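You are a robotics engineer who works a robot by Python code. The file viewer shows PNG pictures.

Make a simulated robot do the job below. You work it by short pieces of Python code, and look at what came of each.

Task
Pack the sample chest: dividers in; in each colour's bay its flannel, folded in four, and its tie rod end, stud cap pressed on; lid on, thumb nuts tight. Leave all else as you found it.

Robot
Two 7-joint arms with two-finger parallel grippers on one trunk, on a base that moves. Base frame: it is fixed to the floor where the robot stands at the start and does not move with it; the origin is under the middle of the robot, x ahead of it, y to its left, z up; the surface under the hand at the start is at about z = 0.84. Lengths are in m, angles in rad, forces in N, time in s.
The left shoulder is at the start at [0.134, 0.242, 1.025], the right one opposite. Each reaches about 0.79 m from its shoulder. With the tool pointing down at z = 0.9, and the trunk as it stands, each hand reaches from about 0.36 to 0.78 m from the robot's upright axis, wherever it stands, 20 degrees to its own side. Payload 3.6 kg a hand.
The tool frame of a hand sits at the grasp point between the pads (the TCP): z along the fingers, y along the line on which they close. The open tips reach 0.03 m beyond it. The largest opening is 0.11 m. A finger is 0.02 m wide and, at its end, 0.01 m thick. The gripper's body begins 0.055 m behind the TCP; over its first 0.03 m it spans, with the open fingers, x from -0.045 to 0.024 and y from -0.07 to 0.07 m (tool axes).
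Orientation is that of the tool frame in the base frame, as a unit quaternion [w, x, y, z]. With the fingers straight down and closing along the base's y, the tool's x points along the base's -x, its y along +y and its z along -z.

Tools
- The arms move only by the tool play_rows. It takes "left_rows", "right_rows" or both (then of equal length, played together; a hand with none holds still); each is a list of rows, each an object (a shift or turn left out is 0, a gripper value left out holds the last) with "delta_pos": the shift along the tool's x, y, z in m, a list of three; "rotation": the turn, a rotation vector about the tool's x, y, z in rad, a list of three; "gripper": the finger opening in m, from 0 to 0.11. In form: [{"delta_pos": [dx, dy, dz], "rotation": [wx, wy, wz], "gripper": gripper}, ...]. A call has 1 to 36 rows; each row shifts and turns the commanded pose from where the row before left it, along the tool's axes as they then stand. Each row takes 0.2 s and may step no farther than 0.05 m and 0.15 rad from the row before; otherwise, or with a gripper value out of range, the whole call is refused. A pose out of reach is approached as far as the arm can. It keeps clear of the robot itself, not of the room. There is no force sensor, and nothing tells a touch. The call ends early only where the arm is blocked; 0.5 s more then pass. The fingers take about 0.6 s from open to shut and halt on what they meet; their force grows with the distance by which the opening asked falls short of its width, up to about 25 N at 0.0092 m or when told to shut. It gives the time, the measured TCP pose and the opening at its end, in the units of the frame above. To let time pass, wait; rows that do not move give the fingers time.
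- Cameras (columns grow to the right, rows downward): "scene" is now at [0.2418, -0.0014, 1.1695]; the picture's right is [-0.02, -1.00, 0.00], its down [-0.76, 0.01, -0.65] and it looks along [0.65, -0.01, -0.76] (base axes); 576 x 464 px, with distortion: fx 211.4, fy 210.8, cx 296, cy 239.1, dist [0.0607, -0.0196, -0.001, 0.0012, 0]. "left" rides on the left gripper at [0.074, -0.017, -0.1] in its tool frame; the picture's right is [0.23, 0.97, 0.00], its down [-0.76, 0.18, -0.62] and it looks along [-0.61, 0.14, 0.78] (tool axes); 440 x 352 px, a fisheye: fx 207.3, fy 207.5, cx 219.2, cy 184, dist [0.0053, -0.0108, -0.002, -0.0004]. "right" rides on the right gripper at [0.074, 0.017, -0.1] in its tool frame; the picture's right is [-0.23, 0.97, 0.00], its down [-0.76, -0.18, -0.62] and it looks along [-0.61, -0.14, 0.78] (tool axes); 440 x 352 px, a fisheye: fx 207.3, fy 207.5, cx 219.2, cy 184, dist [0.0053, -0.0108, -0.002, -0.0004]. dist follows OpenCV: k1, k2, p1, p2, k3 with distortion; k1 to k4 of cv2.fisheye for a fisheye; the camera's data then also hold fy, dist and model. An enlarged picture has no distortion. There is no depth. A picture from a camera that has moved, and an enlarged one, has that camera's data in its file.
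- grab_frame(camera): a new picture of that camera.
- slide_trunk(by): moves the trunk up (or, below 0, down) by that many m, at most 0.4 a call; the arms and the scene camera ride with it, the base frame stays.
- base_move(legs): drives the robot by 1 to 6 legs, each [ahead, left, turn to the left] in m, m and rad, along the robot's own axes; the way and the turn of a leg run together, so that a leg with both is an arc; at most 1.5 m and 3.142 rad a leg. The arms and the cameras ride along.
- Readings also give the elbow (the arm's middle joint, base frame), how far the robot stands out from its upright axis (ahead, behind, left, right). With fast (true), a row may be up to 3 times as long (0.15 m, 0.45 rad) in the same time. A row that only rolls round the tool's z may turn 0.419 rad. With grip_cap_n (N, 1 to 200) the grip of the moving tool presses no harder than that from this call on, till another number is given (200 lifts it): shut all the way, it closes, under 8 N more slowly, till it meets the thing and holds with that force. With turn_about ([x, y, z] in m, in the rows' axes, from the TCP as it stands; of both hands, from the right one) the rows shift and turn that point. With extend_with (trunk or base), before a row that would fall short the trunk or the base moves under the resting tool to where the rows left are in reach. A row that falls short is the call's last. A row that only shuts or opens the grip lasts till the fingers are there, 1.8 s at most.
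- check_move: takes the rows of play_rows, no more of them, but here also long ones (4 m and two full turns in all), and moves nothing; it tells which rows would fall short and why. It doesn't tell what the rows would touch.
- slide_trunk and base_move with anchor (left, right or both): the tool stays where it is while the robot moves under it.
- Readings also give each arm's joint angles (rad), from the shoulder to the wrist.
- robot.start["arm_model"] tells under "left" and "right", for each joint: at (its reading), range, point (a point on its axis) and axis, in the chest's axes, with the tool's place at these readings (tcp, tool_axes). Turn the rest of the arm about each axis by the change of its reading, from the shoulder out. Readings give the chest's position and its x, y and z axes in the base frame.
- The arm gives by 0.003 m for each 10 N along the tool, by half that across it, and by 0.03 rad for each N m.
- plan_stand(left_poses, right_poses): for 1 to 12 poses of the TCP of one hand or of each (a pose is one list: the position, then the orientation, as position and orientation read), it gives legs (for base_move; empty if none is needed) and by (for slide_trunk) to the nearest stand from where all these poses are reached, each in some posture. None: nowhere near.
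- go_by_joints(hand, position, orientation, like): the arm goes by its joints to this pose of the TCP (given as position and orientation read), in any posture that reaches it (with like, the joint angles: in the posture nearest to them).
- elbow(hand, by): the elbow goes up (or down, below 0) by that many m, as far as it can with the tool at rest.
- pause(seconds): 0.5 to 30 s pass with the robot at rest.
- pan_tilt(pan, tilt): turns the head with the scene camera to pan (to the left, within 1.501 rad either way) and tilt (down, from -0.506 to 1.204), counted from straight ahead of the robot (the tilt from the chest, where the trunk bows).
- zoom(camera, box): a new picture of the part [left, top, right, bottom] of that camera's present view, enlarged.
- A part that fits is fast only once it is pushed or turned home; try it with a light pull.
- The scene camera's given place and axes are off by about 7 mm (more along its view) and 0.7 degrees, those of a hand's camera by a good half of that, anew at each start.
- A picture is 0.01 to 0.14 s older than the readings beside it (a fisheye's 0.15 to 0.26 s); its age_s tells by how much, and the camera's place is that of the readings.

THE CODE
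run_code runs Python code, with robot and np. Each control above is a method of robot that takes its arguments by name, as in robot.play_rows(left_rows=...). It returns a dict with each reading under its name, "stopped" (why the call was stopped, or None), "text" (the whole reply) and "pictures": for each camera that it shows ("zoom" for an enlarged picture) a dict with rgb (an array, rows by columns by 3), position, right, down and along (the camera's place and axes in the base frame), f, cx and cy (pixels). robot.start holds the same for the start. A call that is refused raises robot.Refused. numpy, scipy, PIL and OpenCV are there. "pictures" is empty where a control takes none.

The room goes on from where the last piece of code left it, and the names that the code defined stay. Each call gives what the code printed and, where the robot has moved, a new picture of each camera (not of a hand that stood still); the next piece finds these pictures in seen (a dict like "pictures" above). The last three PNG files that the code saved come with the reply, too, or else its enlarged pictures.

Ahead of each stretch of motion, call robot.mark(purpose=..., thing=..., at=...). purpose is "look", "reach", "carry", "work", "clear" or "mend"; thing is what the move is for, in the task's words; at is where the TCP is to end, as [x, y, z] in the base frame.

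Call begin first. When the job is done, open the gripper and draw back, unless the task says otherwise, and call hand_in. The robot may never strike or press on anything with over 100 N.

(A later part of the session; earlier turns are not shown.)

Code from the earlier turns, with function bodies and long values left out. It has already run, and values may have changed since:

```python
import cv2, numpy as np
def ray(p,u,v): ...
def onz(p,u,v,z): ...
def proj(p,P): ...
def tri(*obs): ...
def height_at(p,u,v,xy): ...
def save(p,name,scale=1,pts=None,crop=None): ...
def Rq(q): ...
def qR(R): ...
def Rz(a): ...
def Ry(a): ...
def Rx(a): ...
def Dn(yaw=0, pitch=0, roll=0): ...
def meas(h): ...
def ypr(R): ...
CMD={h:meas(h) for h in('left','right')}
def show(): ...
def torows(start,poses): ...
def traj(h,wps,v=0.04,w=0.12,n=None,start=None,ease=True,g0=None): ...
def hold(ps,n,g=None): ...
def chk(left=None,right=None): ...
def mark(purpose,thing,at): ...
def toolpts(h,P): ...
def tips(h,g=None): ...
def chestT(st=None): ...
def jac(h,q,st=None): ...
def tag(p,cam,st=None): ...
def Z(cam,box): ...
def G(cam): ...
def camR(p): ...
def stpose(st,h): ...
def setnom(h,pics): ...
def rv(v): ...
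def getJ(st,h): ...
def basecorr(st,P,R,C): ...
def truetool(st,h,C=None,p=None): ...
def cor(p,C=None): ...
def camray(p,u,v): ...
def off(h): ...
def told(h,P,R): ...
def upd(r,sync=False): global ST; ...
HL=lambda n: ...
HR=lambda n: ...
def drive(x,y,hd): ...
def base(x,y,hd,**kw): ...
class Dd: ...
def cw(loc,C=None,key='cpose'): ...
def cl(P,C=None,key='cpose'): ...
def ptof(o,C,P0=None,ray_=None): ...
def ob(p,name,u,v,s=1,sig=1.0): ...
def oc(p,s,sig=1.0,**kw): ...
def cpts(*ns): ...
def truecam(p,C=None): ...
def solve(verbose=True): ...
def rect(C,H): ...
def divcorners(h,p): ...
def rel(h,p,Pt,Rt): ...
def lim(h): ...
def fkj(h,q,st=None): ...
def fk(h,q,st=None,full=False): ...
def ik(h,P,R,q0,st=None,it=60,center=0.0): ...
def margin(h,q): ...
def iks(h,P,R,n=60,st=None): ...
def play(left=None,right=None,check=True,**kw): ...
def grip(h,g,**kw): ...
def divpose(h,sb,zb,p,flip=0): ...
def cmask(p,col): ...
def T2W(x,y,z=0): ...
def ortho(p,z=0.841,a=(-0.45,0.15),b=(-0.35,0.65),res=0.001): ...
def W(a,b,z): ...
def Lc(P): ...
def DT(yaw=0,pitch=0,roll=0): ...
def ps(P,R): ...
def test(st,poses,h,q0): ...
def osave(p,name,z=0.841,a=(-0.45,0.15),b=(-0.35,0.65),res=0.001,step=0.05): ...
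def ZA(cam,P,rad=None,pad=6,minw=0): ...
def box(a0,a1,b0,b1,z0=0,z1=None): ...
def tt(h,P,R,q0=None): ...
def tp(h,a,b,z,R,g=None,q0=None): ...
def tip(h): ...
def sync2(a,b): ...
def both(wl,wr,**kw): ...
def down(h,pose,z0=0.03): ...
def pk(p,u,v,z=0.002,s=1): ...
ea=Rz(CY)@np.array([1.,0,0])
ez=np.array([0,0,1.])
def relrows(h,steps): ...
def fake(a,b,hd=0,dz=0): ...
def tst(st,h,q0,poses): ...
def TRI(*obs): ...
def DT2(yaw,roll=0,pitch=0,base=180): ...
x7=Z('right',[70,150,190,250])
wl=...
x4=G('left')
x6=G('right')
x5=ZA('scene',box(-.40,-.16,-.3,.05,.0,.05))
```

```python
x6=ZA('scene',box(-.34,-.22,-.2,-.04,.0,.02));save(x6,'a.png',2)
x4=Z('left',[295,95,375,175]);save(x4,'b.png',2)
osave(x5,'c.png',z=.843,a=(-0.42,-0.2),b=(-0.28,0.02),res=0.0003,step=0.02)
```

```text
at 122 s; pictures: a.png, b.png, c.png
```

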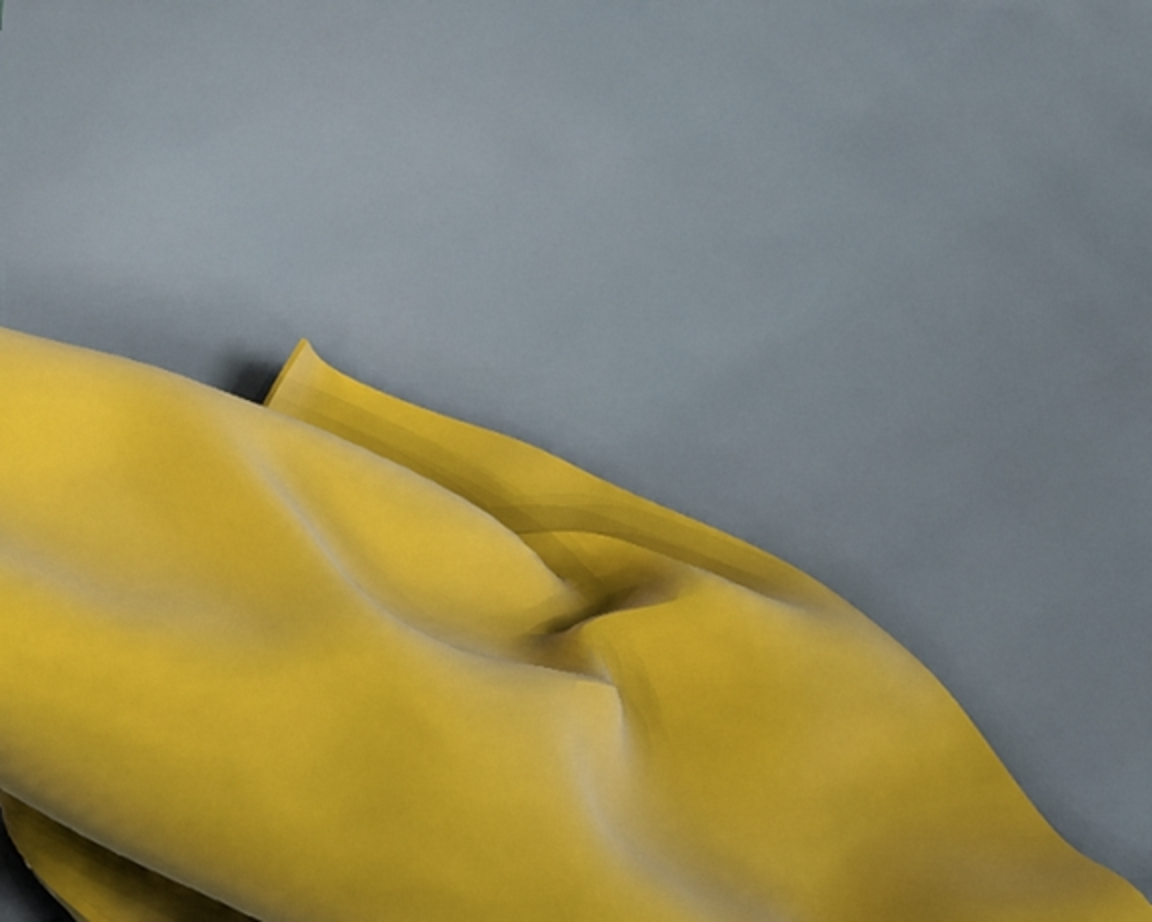

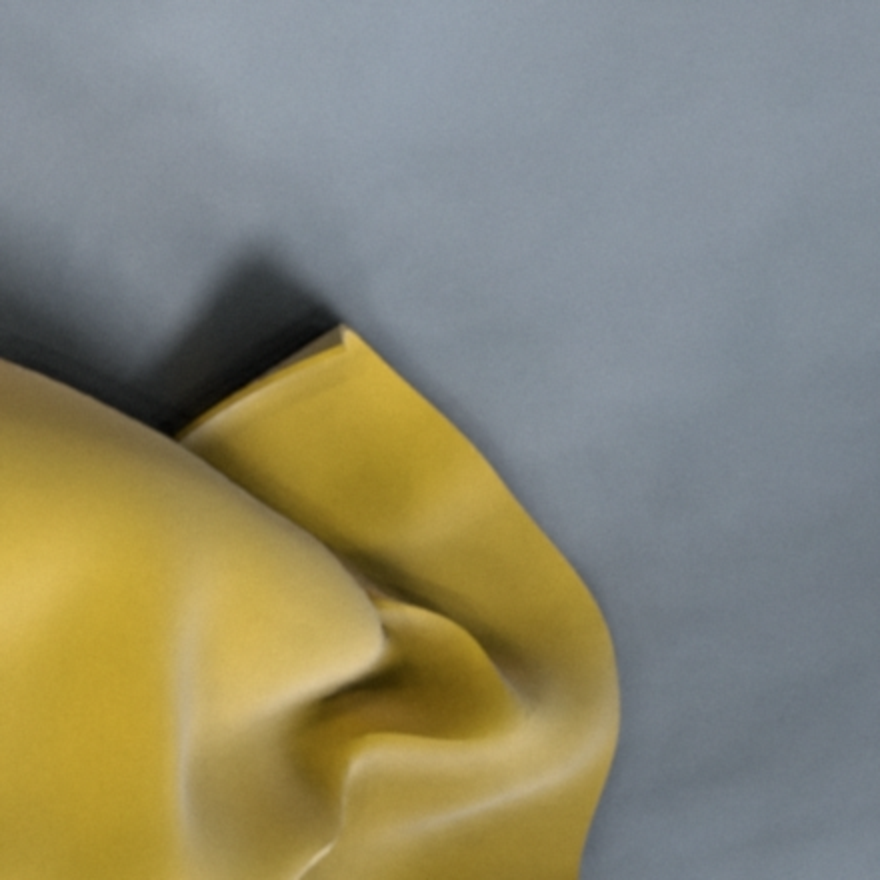

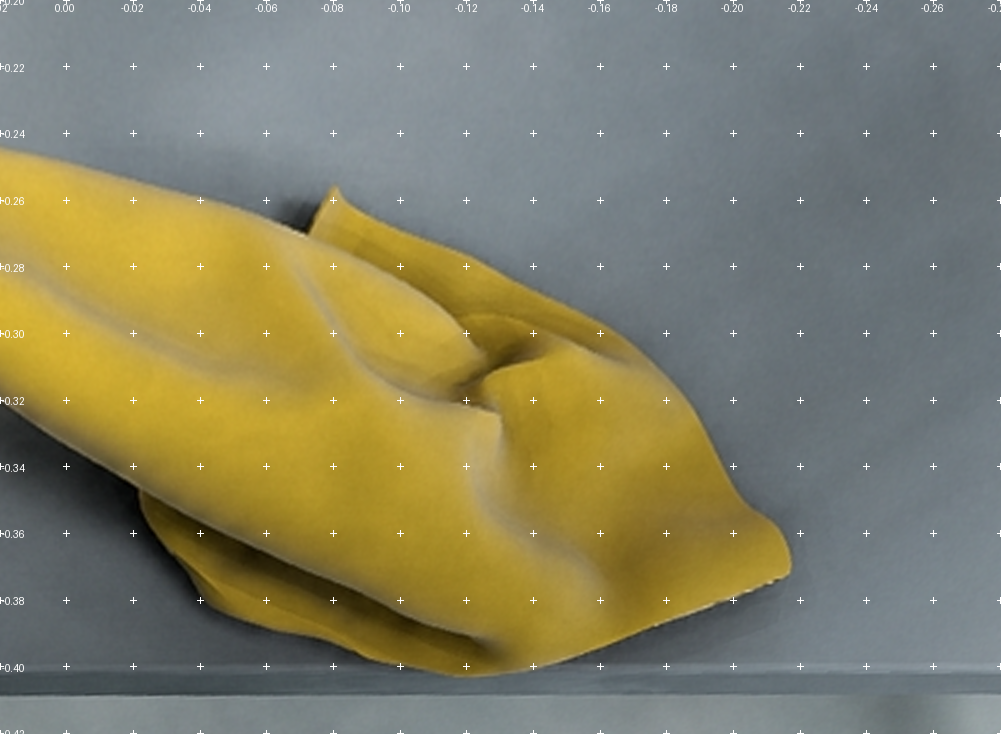

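```python
print(TRI((x4,343,326,2),(x6,304,338,2)))
gr=tp('right',-.2715,-.086,-.001,DT(153),0.034)
wl=[tp('left',-.30,.047,.10,DT(-100))[:2]]
wr=[(W(-.245,-.17,.13),DT(152),.034),(gr[0]+ez*.04,gr[1],0.034)]
a,b=both(wl,wr,v=.035,w=.14)
mark('mend','yellow flannel',gr[0])
r=play(left=a,right=b);show()
x4=Z('right',[130,60,320,220]);save(x4,'a.png',2);osave(x4,'c.png',z=.845,a=(-0.34,-0.2),b=(-0.16,-0.02),res=0.0002,step=0.02)
```

```text
(array([-0.262 , -0.0783,  0.0141]), [0.0, 0.0])
left [0.2918 0.605  0.9709] ypr [-94.9  -0.2  -0.1] open 0.0019 cmd-meas [ 0.0017 -0.0002 -0.0009] q [2.07, 0.26, -1.976, 1.991, 2.159, -1.375, 0.23]
right [0.3324 0.4762 0.9067] ypr [158.4  -0.5   0.3] open 0.0347 cmd-meas [-0.0006  0.0007  0.0003] q [1.573, 0.564, -1.669, 2.019, -2.323, 1.777, 1.419]
t 125.2 base [-0.0862, 0.5294, 0.123] trunk [-0.294, 0.47] stopped None
at 125 s; pictures: scene, right, left, a.png, c.png
```

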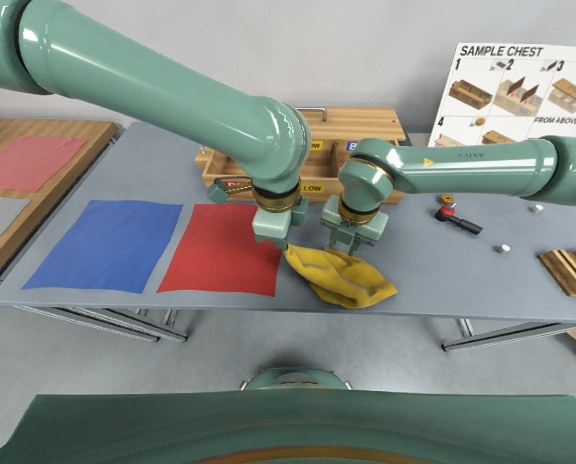

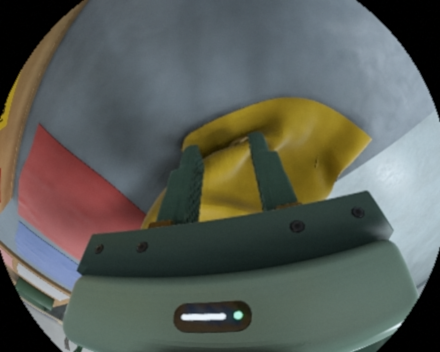

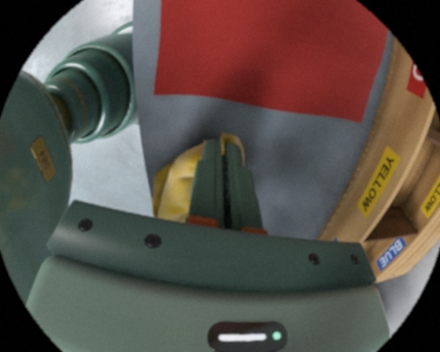

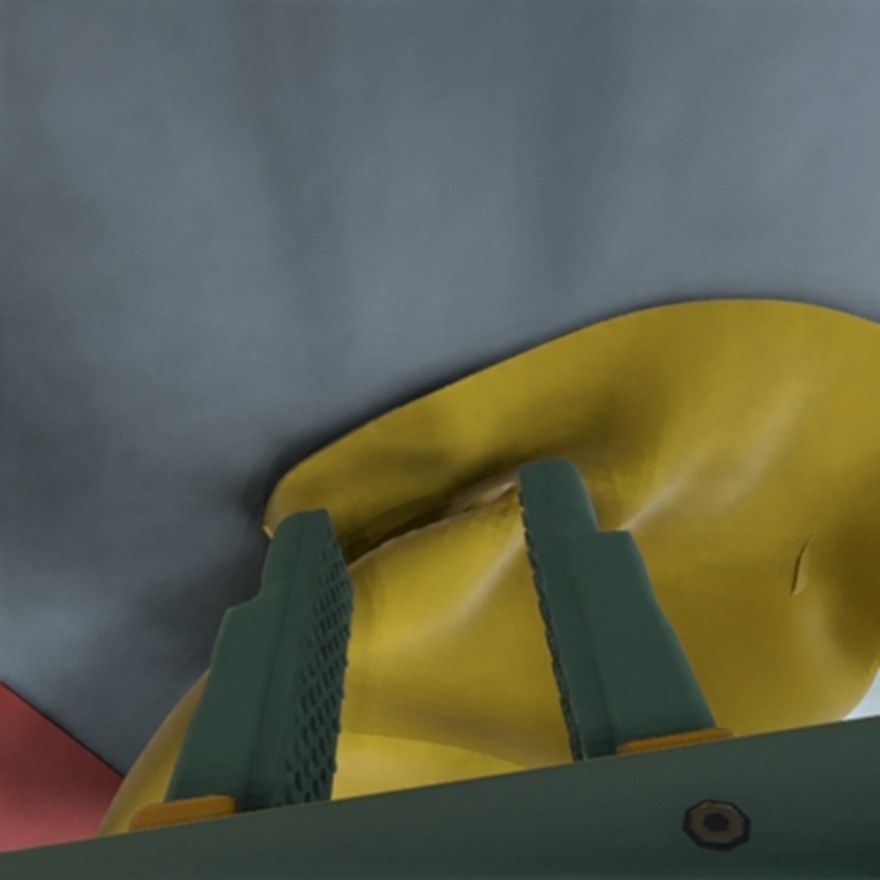

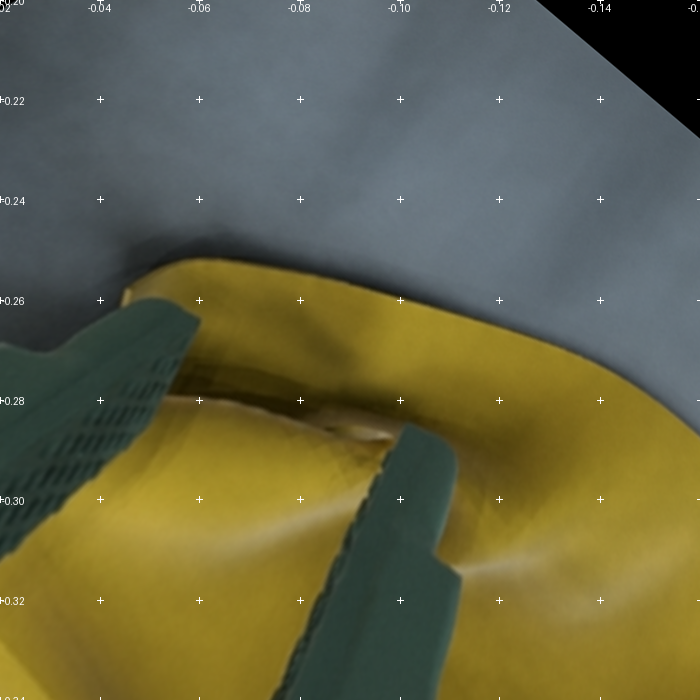

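```python
gr=tp('right',-.259,-.061,-.001,DT(166),0.036)
wl=[tp('left',-.30,.047,.10,DT(-100,0,-16))[:2]]
wr=[(gr[0]+ez*.028,gr[1],0.036)]
a,b=both(wl,wr,v=.03,w=.14)
mark('mend','yellow flannel',gr[0])
r=play(left=a,right=b);show()
x4=Z('right',[130,60,320,220]);save(x4,'a.png',2);osave(x4,'c.png',z=.848,a=(-0.32,-0.2),b=(-0.14,0.0),res=0.0002,step=0.02)
```

```text
left [0.2919 0.6148 0.9702] ypr [-95.3  15.6   3.1] open 0.0019 cmd-meas [ 0.0011 -0.0016 -0.0012] q [1.951, 0.501, -1.897, 2.112, 1.963, -1.185, 0.117]
right [0.3428 0.5028 0.895 ] ypr [171.9  -0.1   0.4] open 0.0347 cmd-meas [-0.0009  0.0001 -0.    ] q [1.581, 0.466, -1.705, 1.908, -2.29, 1.726, 1.199]
t 126.2 base [-0.0862, 0.5294, 0.123] trunk [-0.294, 0.47] stopped None
at 126 s; pictures: scene, right, left, a.png, c.png
```

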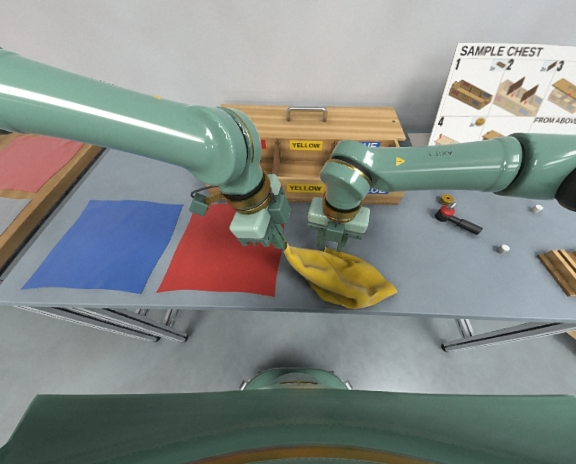

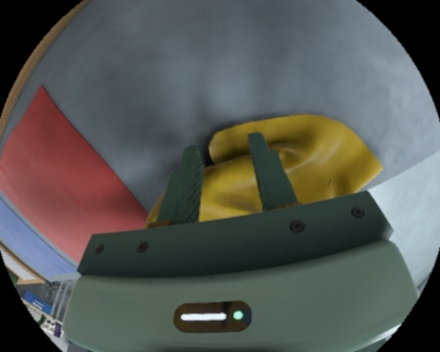

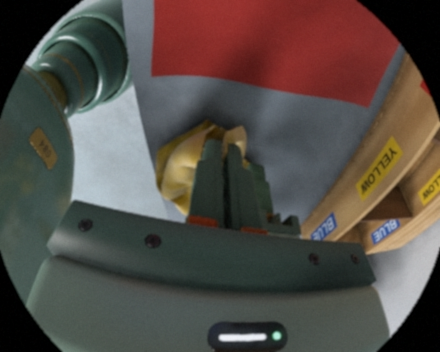

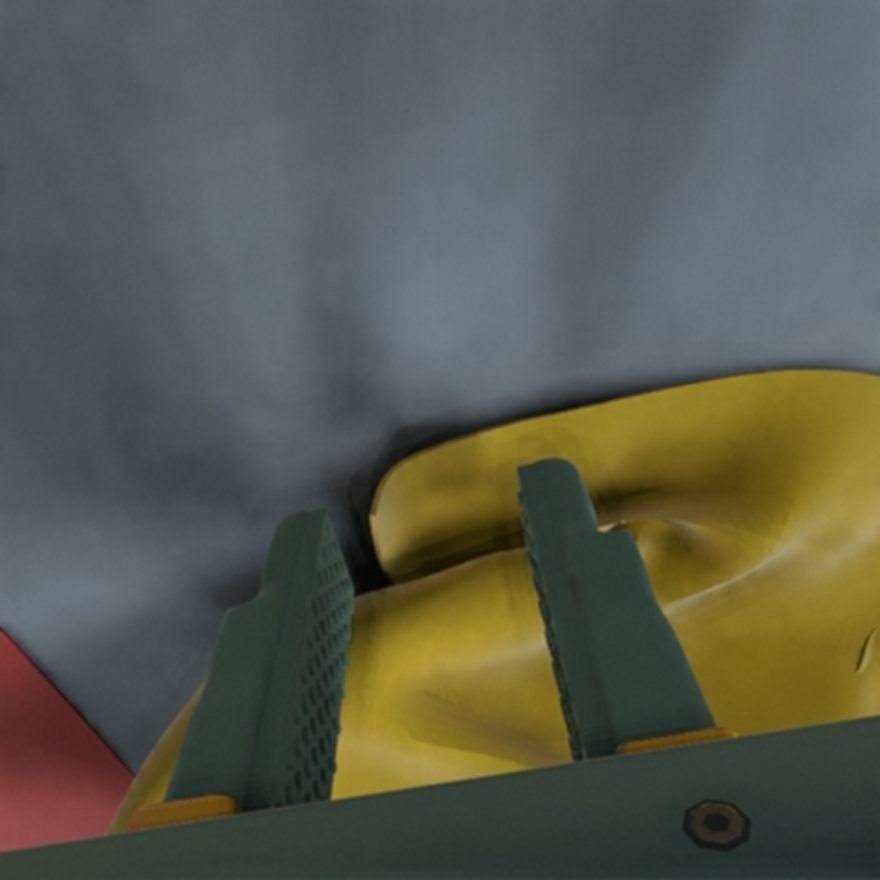

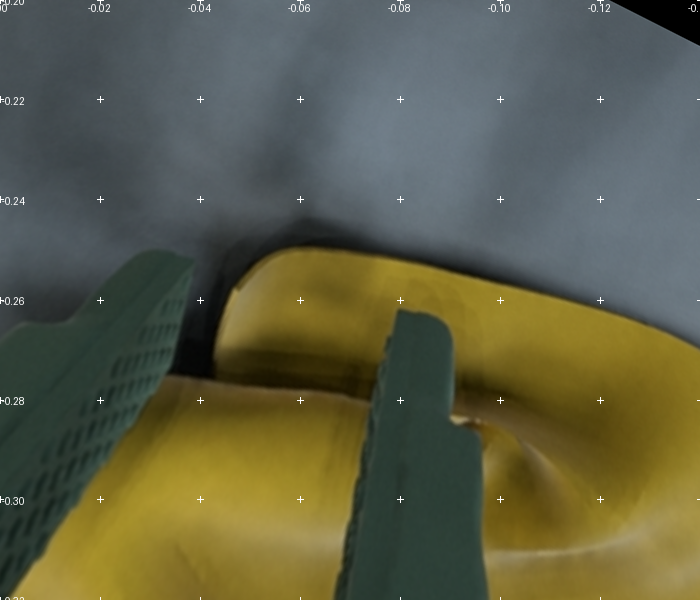

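```python
gr=tp('right',-.2565,-.061,-.001,DT(166),0.036)
r=play(right=[(gr[0]+ez*z,gr[1],.036) for z in(.015,.005,.001,0)])
r=play(right=[(gr[0],gr[1],g) for g in(.016,0,0)],check=False);show();print(tip('right'))
x4=Z('right',[130,60,320,220]);save(x4,'a.png',2)
wl=[tp('left',-.28,.03,.15,DT(-95,0,-10))[:2],tp('left',-.23,.01,.23,DT(-90))[:2],tp('left',-.18,.005,.275,DT(-90))[:2]]
wr=[tp('right',-.24,-.12,.08,DT(150))[:2],tp('right',-.21,-.19,.19,DT(115))[:2],tp('right',-.18,-.205,.275,DT(90))[:2]]
a,b=both(wl,wr,v=.028,w=.12)
mark('mend','yellow flannel',wr[-1][0])
r=play(left=a,right=b);show()
x5=ZA('scene',box(-.22,-.16,-.25,.05,.0,.3));save(x5,'c.png',2)
```

```text
left [0.2913 0.6145 0.9709] ypr [-95.3  15.4   3.1] open 0.0019 cmd-meas [ 0.0017 -0.0013 -0.0019] q [1.953, 0.499, -1.897, 2.114, 1.965, -1.187, 0.119]
right [0.3457 0.5037 0.8696] ypr [171.9  -0.2   0.6] open 0.0019 cmd-meas [-0.0013 -0.0006 -0.0026] q [1.534, 0.454, -1.728, 1.864, -2.323, 1.684, 1.201]
t 128.5 base [-0.0862, 0.5294, 0.123] trunk [-0.294, 0.47] stopped None
[-0.2543 -0.0604  0.0016]
left [0.4159 0.5736 1.1455] ypr [-85.2  -0.3   0.2] open 0.0019 cmd-meas [ 0.0007  0.0008 -0.0009] q [2.232, 0.051, -1.81, 1.227, 2.723, -1.904, 0.115]
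right [0.4358 0.3673 1.1434] ypr [95.4 -0.4 -0.2] open 0.0019 cmd-meas [-0.      0.0003 -0.0009] q [2.04, 0.744, -1.513, 1.651, -2.159, 2.299, 1.703]
t 131.8 base [-0.0862, 0.5294, 0.123] trunk [-0.294, 0.47] stopped None
at 132 s; pictures: scene, right, left, a.png, c.png
```

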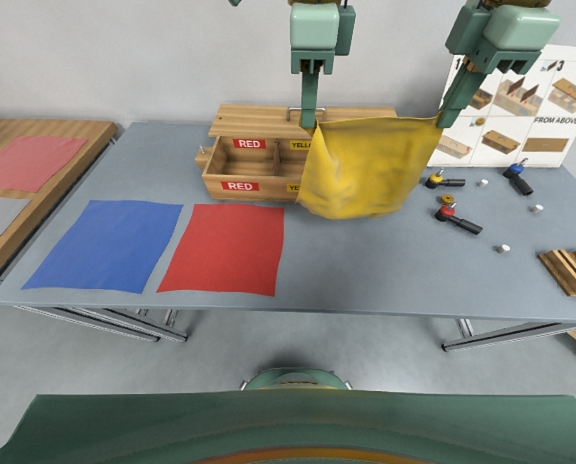

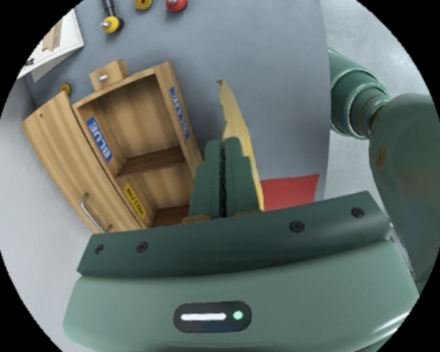

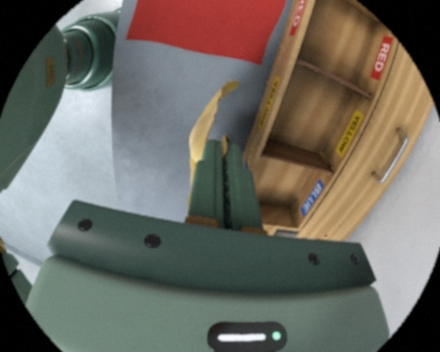

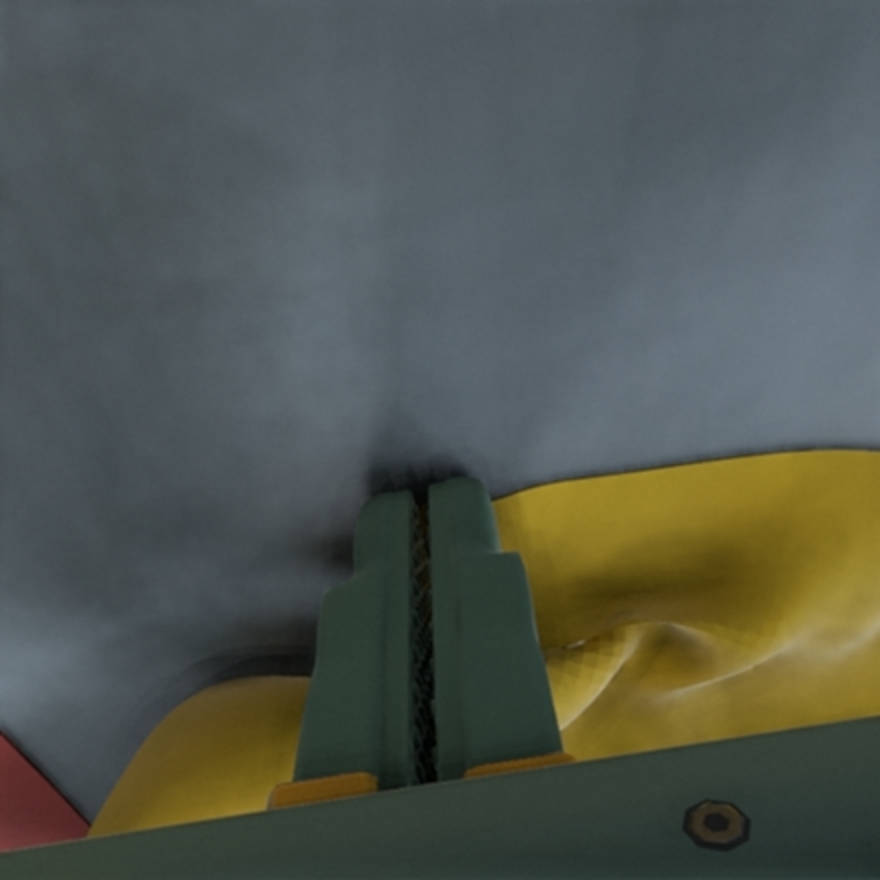

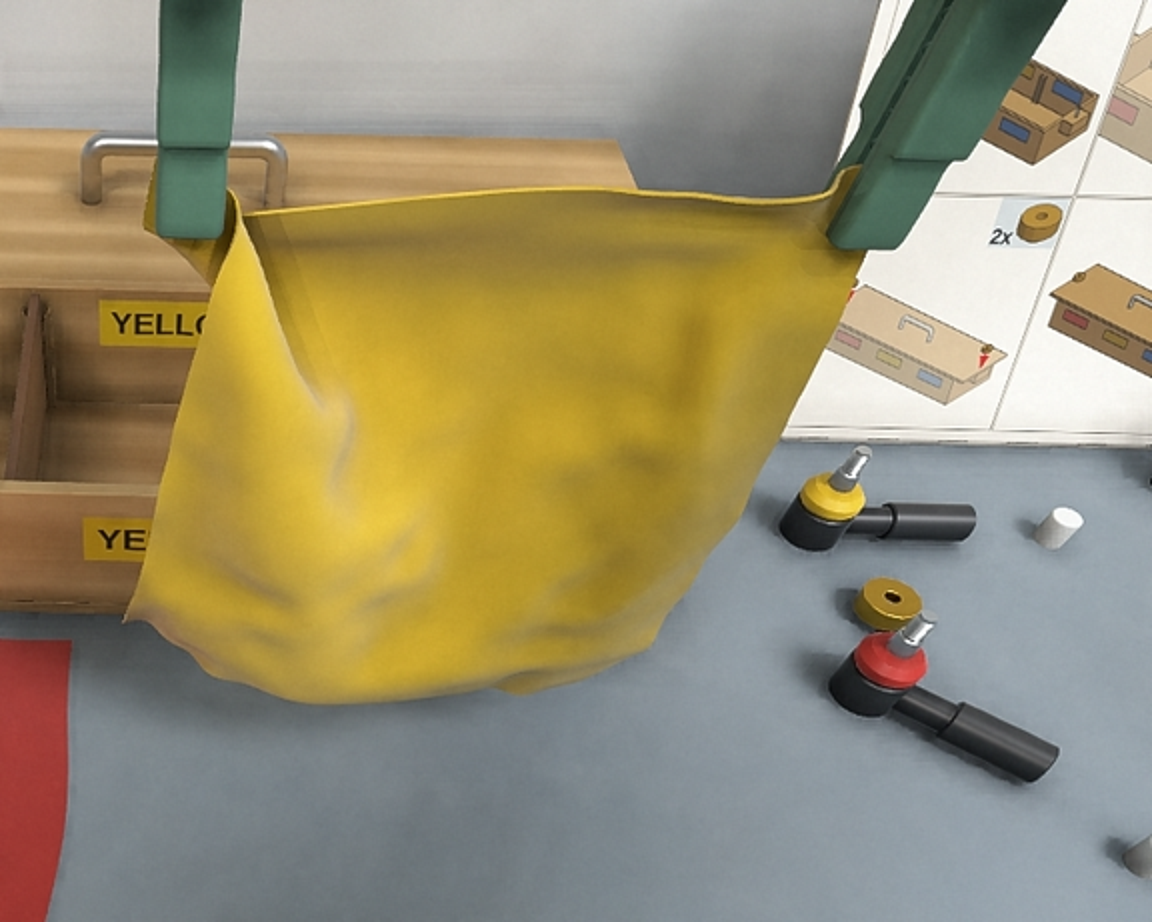

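```python
wl=[tp('left',-.18,.012,.275,DT(-170))[:2],tp('left',-.18,.02,.275,DT(-250))[:2]]
p0,R0=CMD['left']
t=[(p0,R0@Rz(a_),None) for a_ in(12,34,56,78,100)]
t+=traj('left',[wl[1]],start=t[-1][:2],w=.14,ease=False)
mark('mend','yellow flannel',wl[-1][0])
r=play(left=t);show()
x5=ZA('scene',box(-.22,-.16,-.25,.05,.0,.3));save(x5,'c.png',2)
x4=Z('left',[130,40,320,220]);save(x4,'a.png',1.5);x6=Z('right',[130,40,320,220]);save(x6,'b.png',1.5)
```

```text
left [0.4139 0.5886 1.146 ] ypr [114.8   0.2  -0.1] open 0.0019 cmd-meas [ 0.0015  0.0011 -0.0012] q [1.904, 0.093, -1.299, 1.271, 2.602, -2.443, -2.244]
right [0.4355 0.3672 1.1437] ypr [95.5 -0.4 -0.2] open 0.0019 cmd-meas [ 0.0003  0.0004 -0.0012] q [2.039, 0.744, -1.513, 1.651, -2.159, 2.299, 1.703]
t 136.0 base [-0.0862, 0.5294, 0.123] trunk [-0.294, 0.47] stopped None
at 137 s; pictures: scene, left, c.png, a.png, b.png
```

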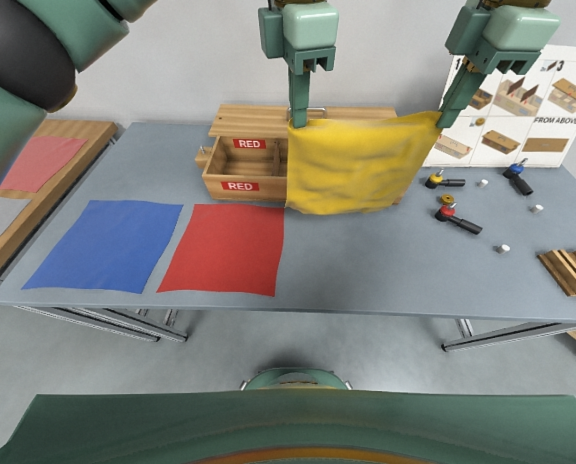

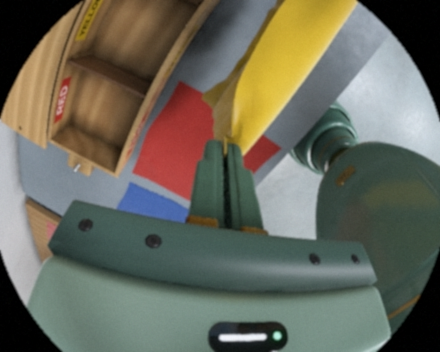

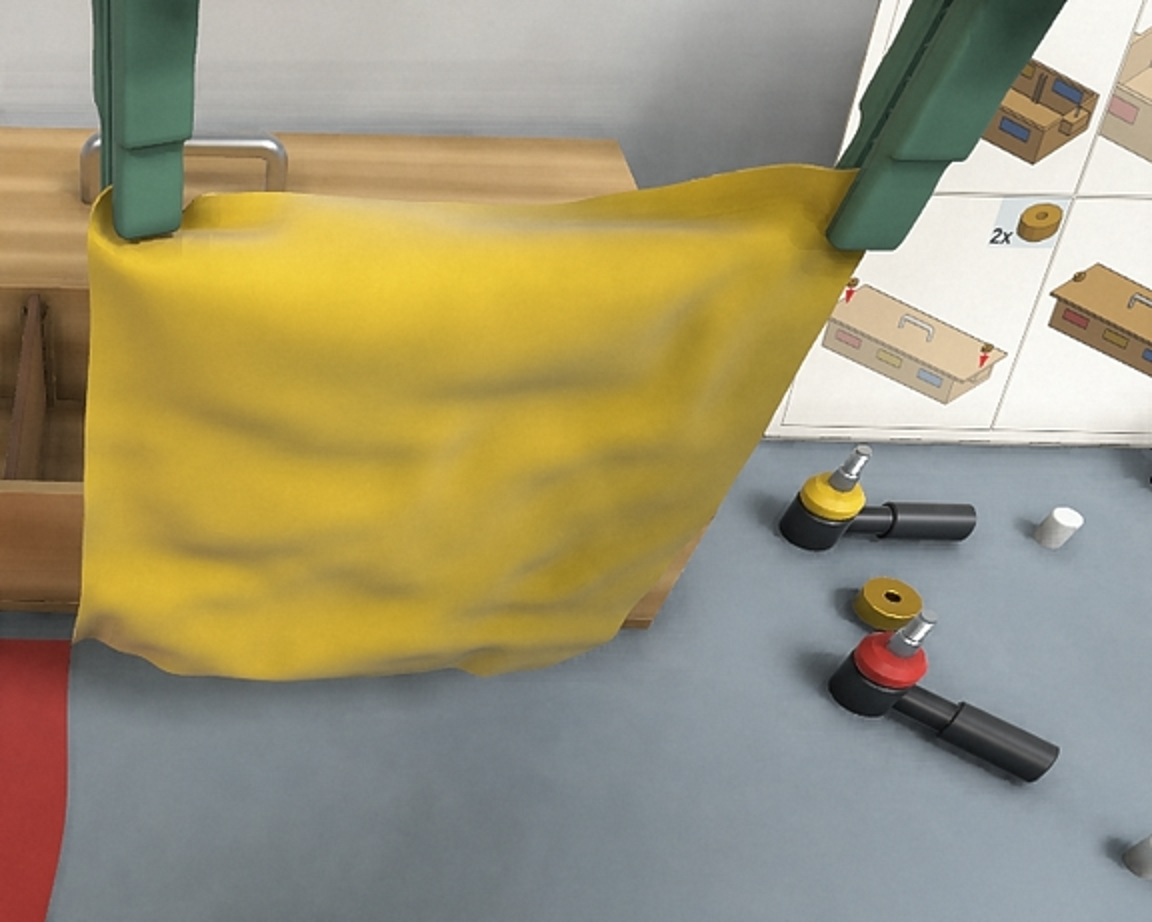

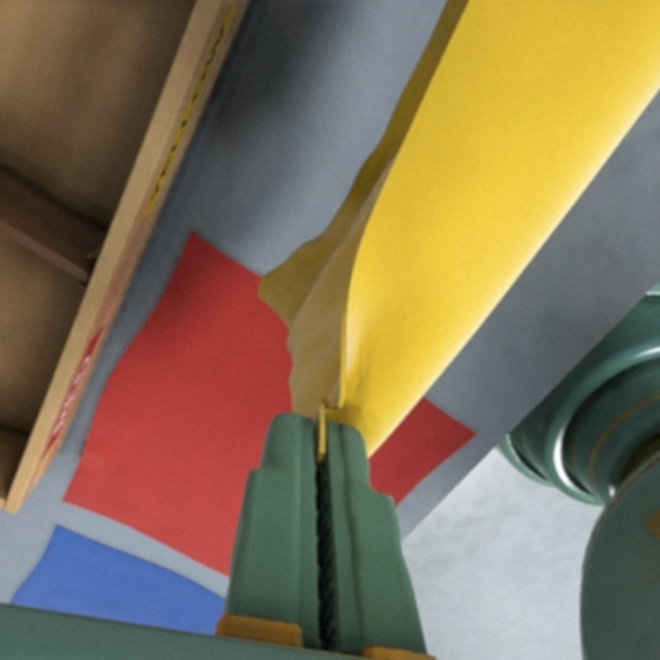

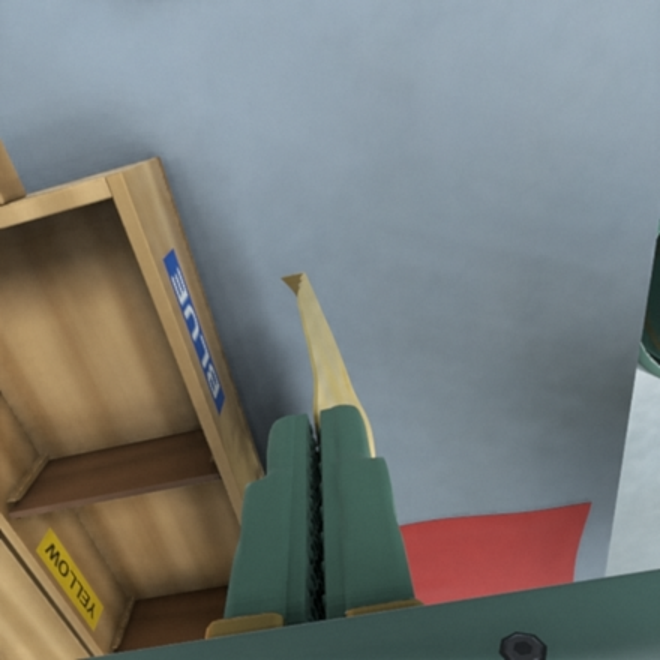

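```python
arc=[(-.168,.252),(-.185,.225),(-.24,.165),(-.30,.105),(-.325,.08)]
wl=[tp('left',a_,.002,z_,DT(-250-15*min(i,3)/3))[:2] for i,(a_,z_) in enumerate(arc)]
wr=[tp('right',a_,-.228,z_,DT(90))[:2] for i,(a_,z_) in enumerate(arc)]
a,b=both(wl,wr,v=0.022)
mark('mend','yellow flannel',wl[-1][0])
r=play(left=a,right=b);show();print(tip('left'),tip('right'))
x5=ZA('scene',box(-.35,-.09,-.27,.05,.0,.0));osave(x5,'c.png',z=.842,a=(-0.36,-0.08),b=(-0.3,0.06),res=0.0004)
x4=G('left');save(x4,'a.png',2);x6=G('right');save(x6,'b.png',2)
```

```text
left [0.271  0.5584 0.9505] ypr [100.    0.   -0.4] open 0.0019 cmd-meas [ 0.0021 -0.0005 -0.0001] q [1.419, 0.182, -1.407, 1.963, 2.117, -2.231, -2.135]
right [0.2925 0.3308 0.9481] ypr [95.8 -0.1 -0.2] open 0.0019 cmd-meas [-0.0004  0.0005  0.    ] q [1.504, 1.112, -1.484, 2.381, -2.334, 1.904, 2.246]
t 140.0 base [-0.0862, 0.5294, 0.123] trunk [-0.294, 0.47] stopped None
[-0.3262  0.0029  0.0801] [-0.323  -0.2284  0.08  ]
at 140 s; pictures: scene, right, left, c.png, a.png, b.png
```

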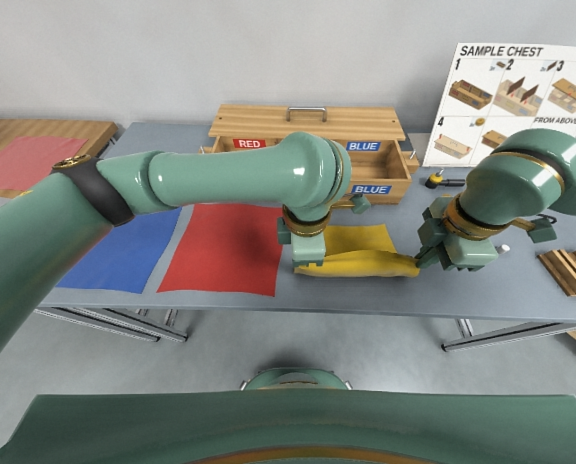

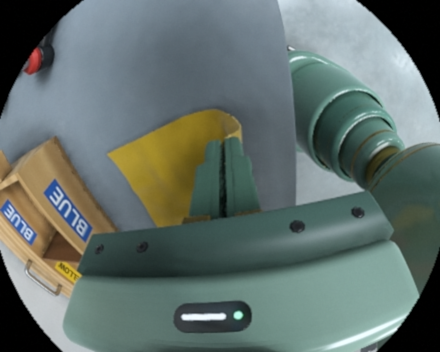

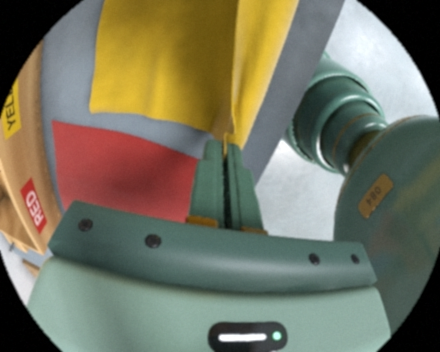

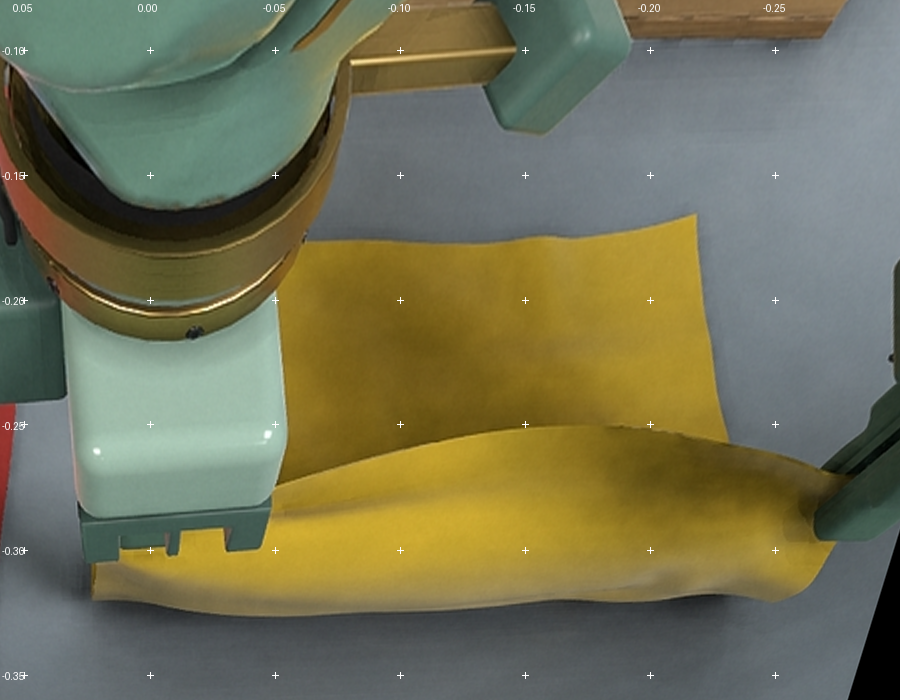

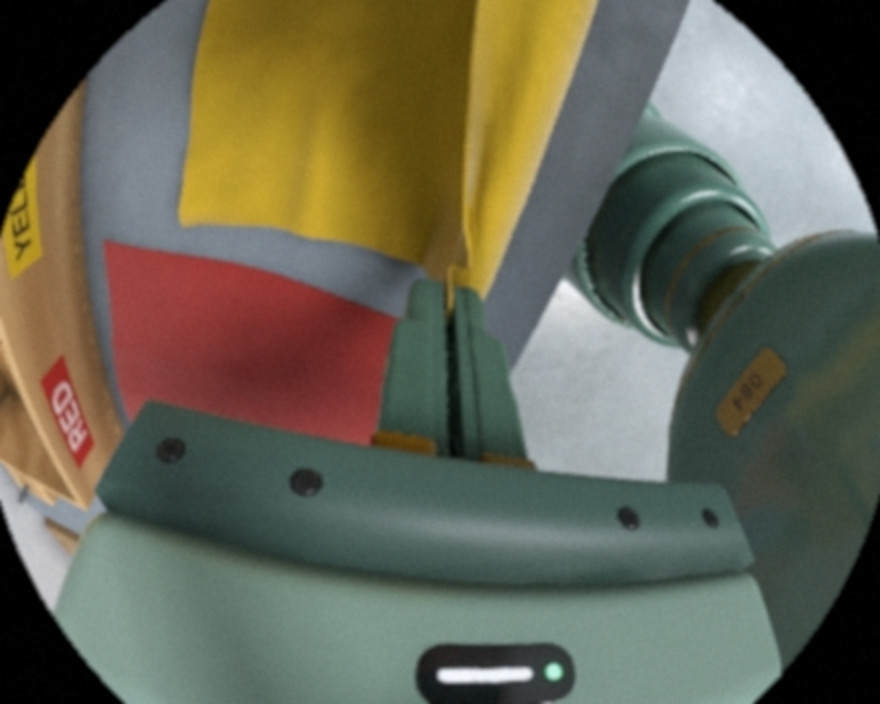

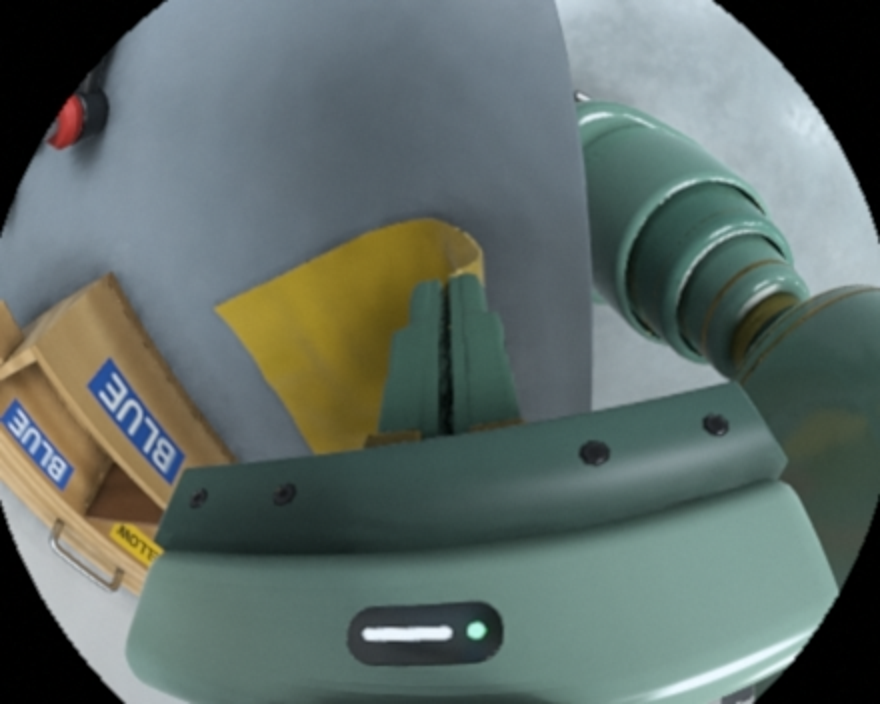

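```python
cL=pk(x4,180,222,s=2);cR=pk(x6,215,309,s=2);print(cL,cR)
eL=np.array([cL[0]-.024,cL[1]-.019]);eR=np.array([cR[0]-.026,cR[1]+.007])
def foldarc(s,e,z0,ze=.012):
    s=np.array(s);e=np.array(e);return [(*(s+(e-s)*f),z) for f,z in z0]+[(*e,ze)]
AL=foldarc((-.326,.003),eL,[(.3,.088),(.65,.068),(.92,.032)]);AR=foldarc((-.323,-.228),eR,[(.3,.088),(.65,.068),(.92,.032)])
wl=[tp('left',*p_,DT(-268,-12*(i+1)/4))[:2] for i,p_ in enumerate(AL)]
wr=[tp('right',*p_,DT(90,-12*(i+1)/4))[:2] for i,p_ in enumerate(AR)]
a,b=both(wl,wr,v=0.02)
mark('work','yellow flannel',wl[-1][0])
r=play(left=a,right=b);show();print(tip('left'),tip('right'))
x3=Z('left',[130,60,320,220]);x4=Z('right',[130,60,320,220]);save(x3,'a.png',1.8);save(x4,'b.png',1.8)
x5=ZA('scene',box(-.33,-.13,-.26,.06,.0,.0));osave(x5,'c.png',z=.844,a=(-0.34,-0.12),b=(-0.28,0.07),res=0.0004)
```

```text
[-0.1779  0.0327  0.002 ] [-0.1667 -0.2172  0.002 ]
left [0.3985 0.5822 0.8813] ypr [97.   0.6 11.8] open 0.0019 cmd-meas [ 0.0018 -0.0002 -0.0002] q [1.25, 0.038, -1.185, 1.208, 2.009, -2.293, -2.808]
right [0.4296 0.3616 0.8795] ypr [95.8 -0.5 11.9] open 0.0019 cmd-meas [-0.001   0.0004 -0.0002] q [1.496, 0.712, -1.587, 1.555, -2.185, 1.871, 1.841]
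t 142.4 base [-0.0862, 0.5294, 0.123] trunk [-0.294, 0.47] stopped None
[-0.203   0.0147  0.0122] [-0.1902 -0.2104  0.0122]
at 143 s; pictures: scene, right, left, a.png, b.png, c.png
```

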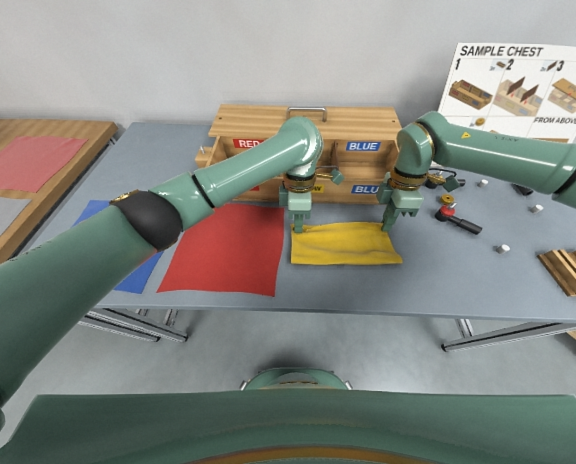

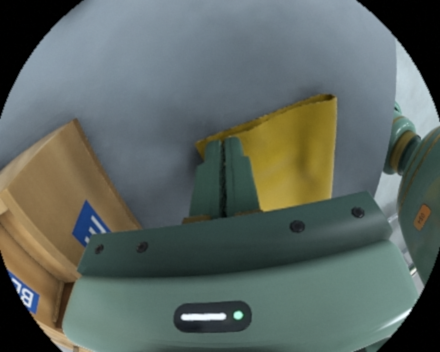

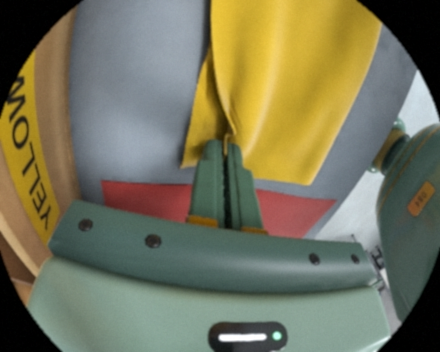

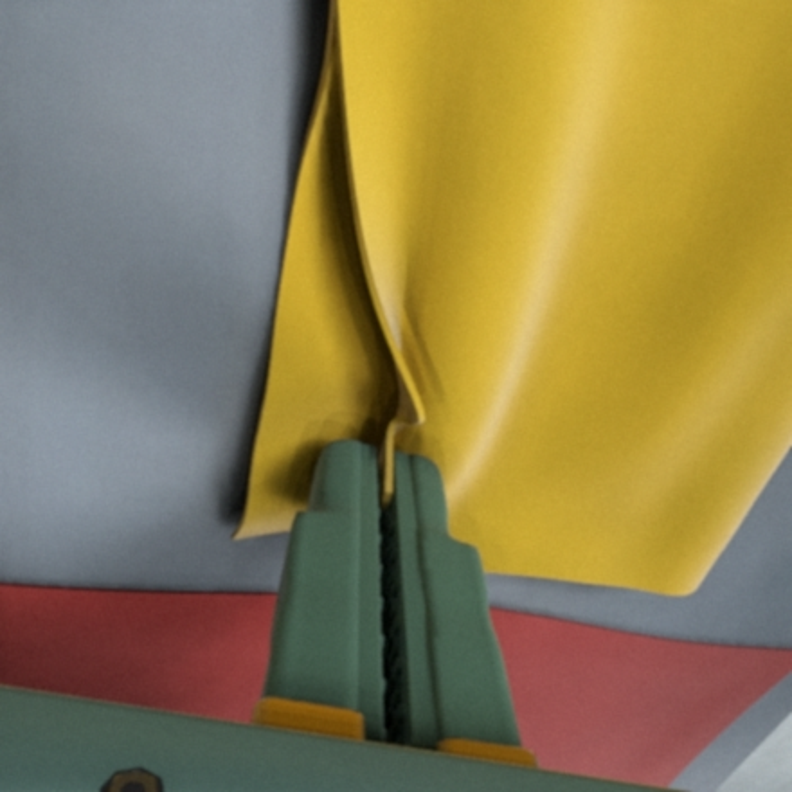

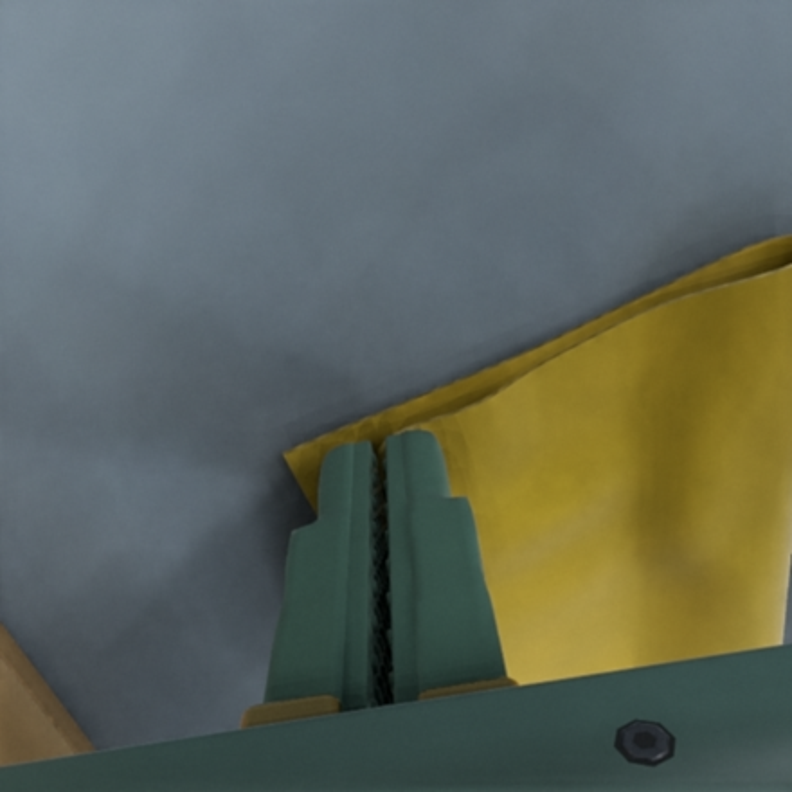

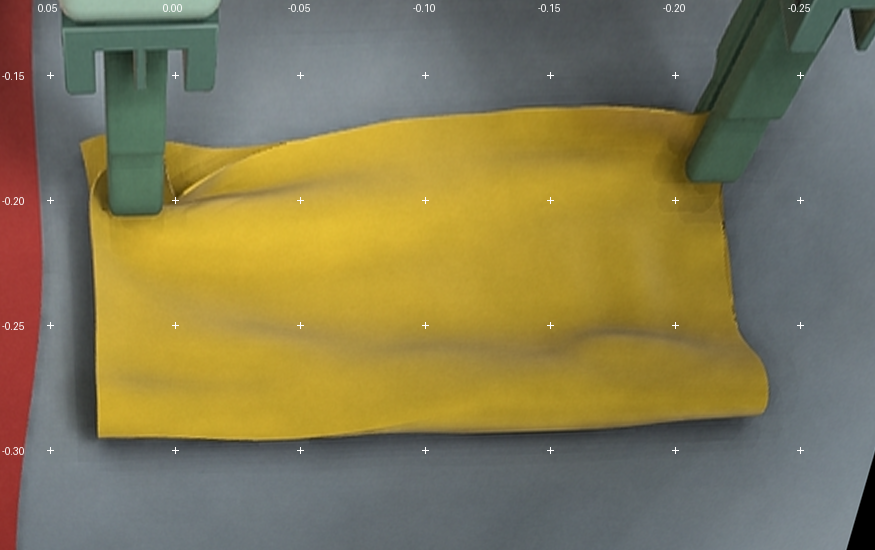

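```python
def wipe(h,p0,dirv,Rf,steps):
    return [tp(h,p0[0]+dirv[0]*s,p0[1]+dirv[1]*s,z,Rf(th),g) for s,z,th,g in steps]
ws=[(.003,.012,-11,.012),(.011,.010,-8,.020),(.021,.008,-4,.024),(.032,.008,0,.026),(.040,.012,0,.028)]
tl=wipe('left',eL,(1,0),lambda th:DT(-268,th),ws);tr=wipe('right',eR,(1,0),lambda th:DT(90,th),ws)
tl2=traj('left',[(tl[-1][0]+ez*.04-ea*.01,DT(-255)),(W(-.22,.14,.15),DT(-190)),(W(-.29,.28,.17),DT(-110))],start=tl[-1][:2],g0=.028,w=.145)
tr2=traj('right',[(tr[-1][0]+ez*.04-ea*.01,DT(100),.034),(W(-.21,-.12,.09),DT(145),.034),tp('right',-.235,.018,.04,DT(180,0,-3),.034)],start=tr[-1][:2],g0=.028,n=len(tl2))
mark('clear','yellow flannel',tr2[-1][0])
r=play(left=tl+tl2,right=tr+tr2);show()
x4=Z('right',[130,40,350,220]);save(x4,'a.png',1.8)
x5=ZA('scene',box(-.33,-.13,-.26,.06,.0,.0));osave(x5,'c.png',z=.844,a=(-0.34,-0.12),b=(-0.28,0.07),res=0.0004)
x6=G('right');osave(x6,'b.png',z=.844,a=(-0.34,-0.12),b=(-0.28,0.07),res=0.0004)
```

```text
left [0.2815 0.8409 1.0111] ypr [-104.5   -0.2   -0. ] open 0.0279 cmd-meas [-0.     -0.0014 -0.0013] q [1.799, 1.096, -1.573, 2.185, 2.274, -1.96, -0.216]
right [0.3591 0.5855 0.9072] ypr [-174.3   -0.1    3.6] open 0.0338 cmd-meas [-0.0003 -0.0005  0.0005] q [1.655, 0.164, -1.742, 1.606, -2.196, 1.749, 0.939]
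t 148.4 base [-0.0862, 0.5294, 0.123] trunk [-0.294, 0.47] stopped None
at 148 s; pictures: scene, right, left, a.png, c.png, b.png
```

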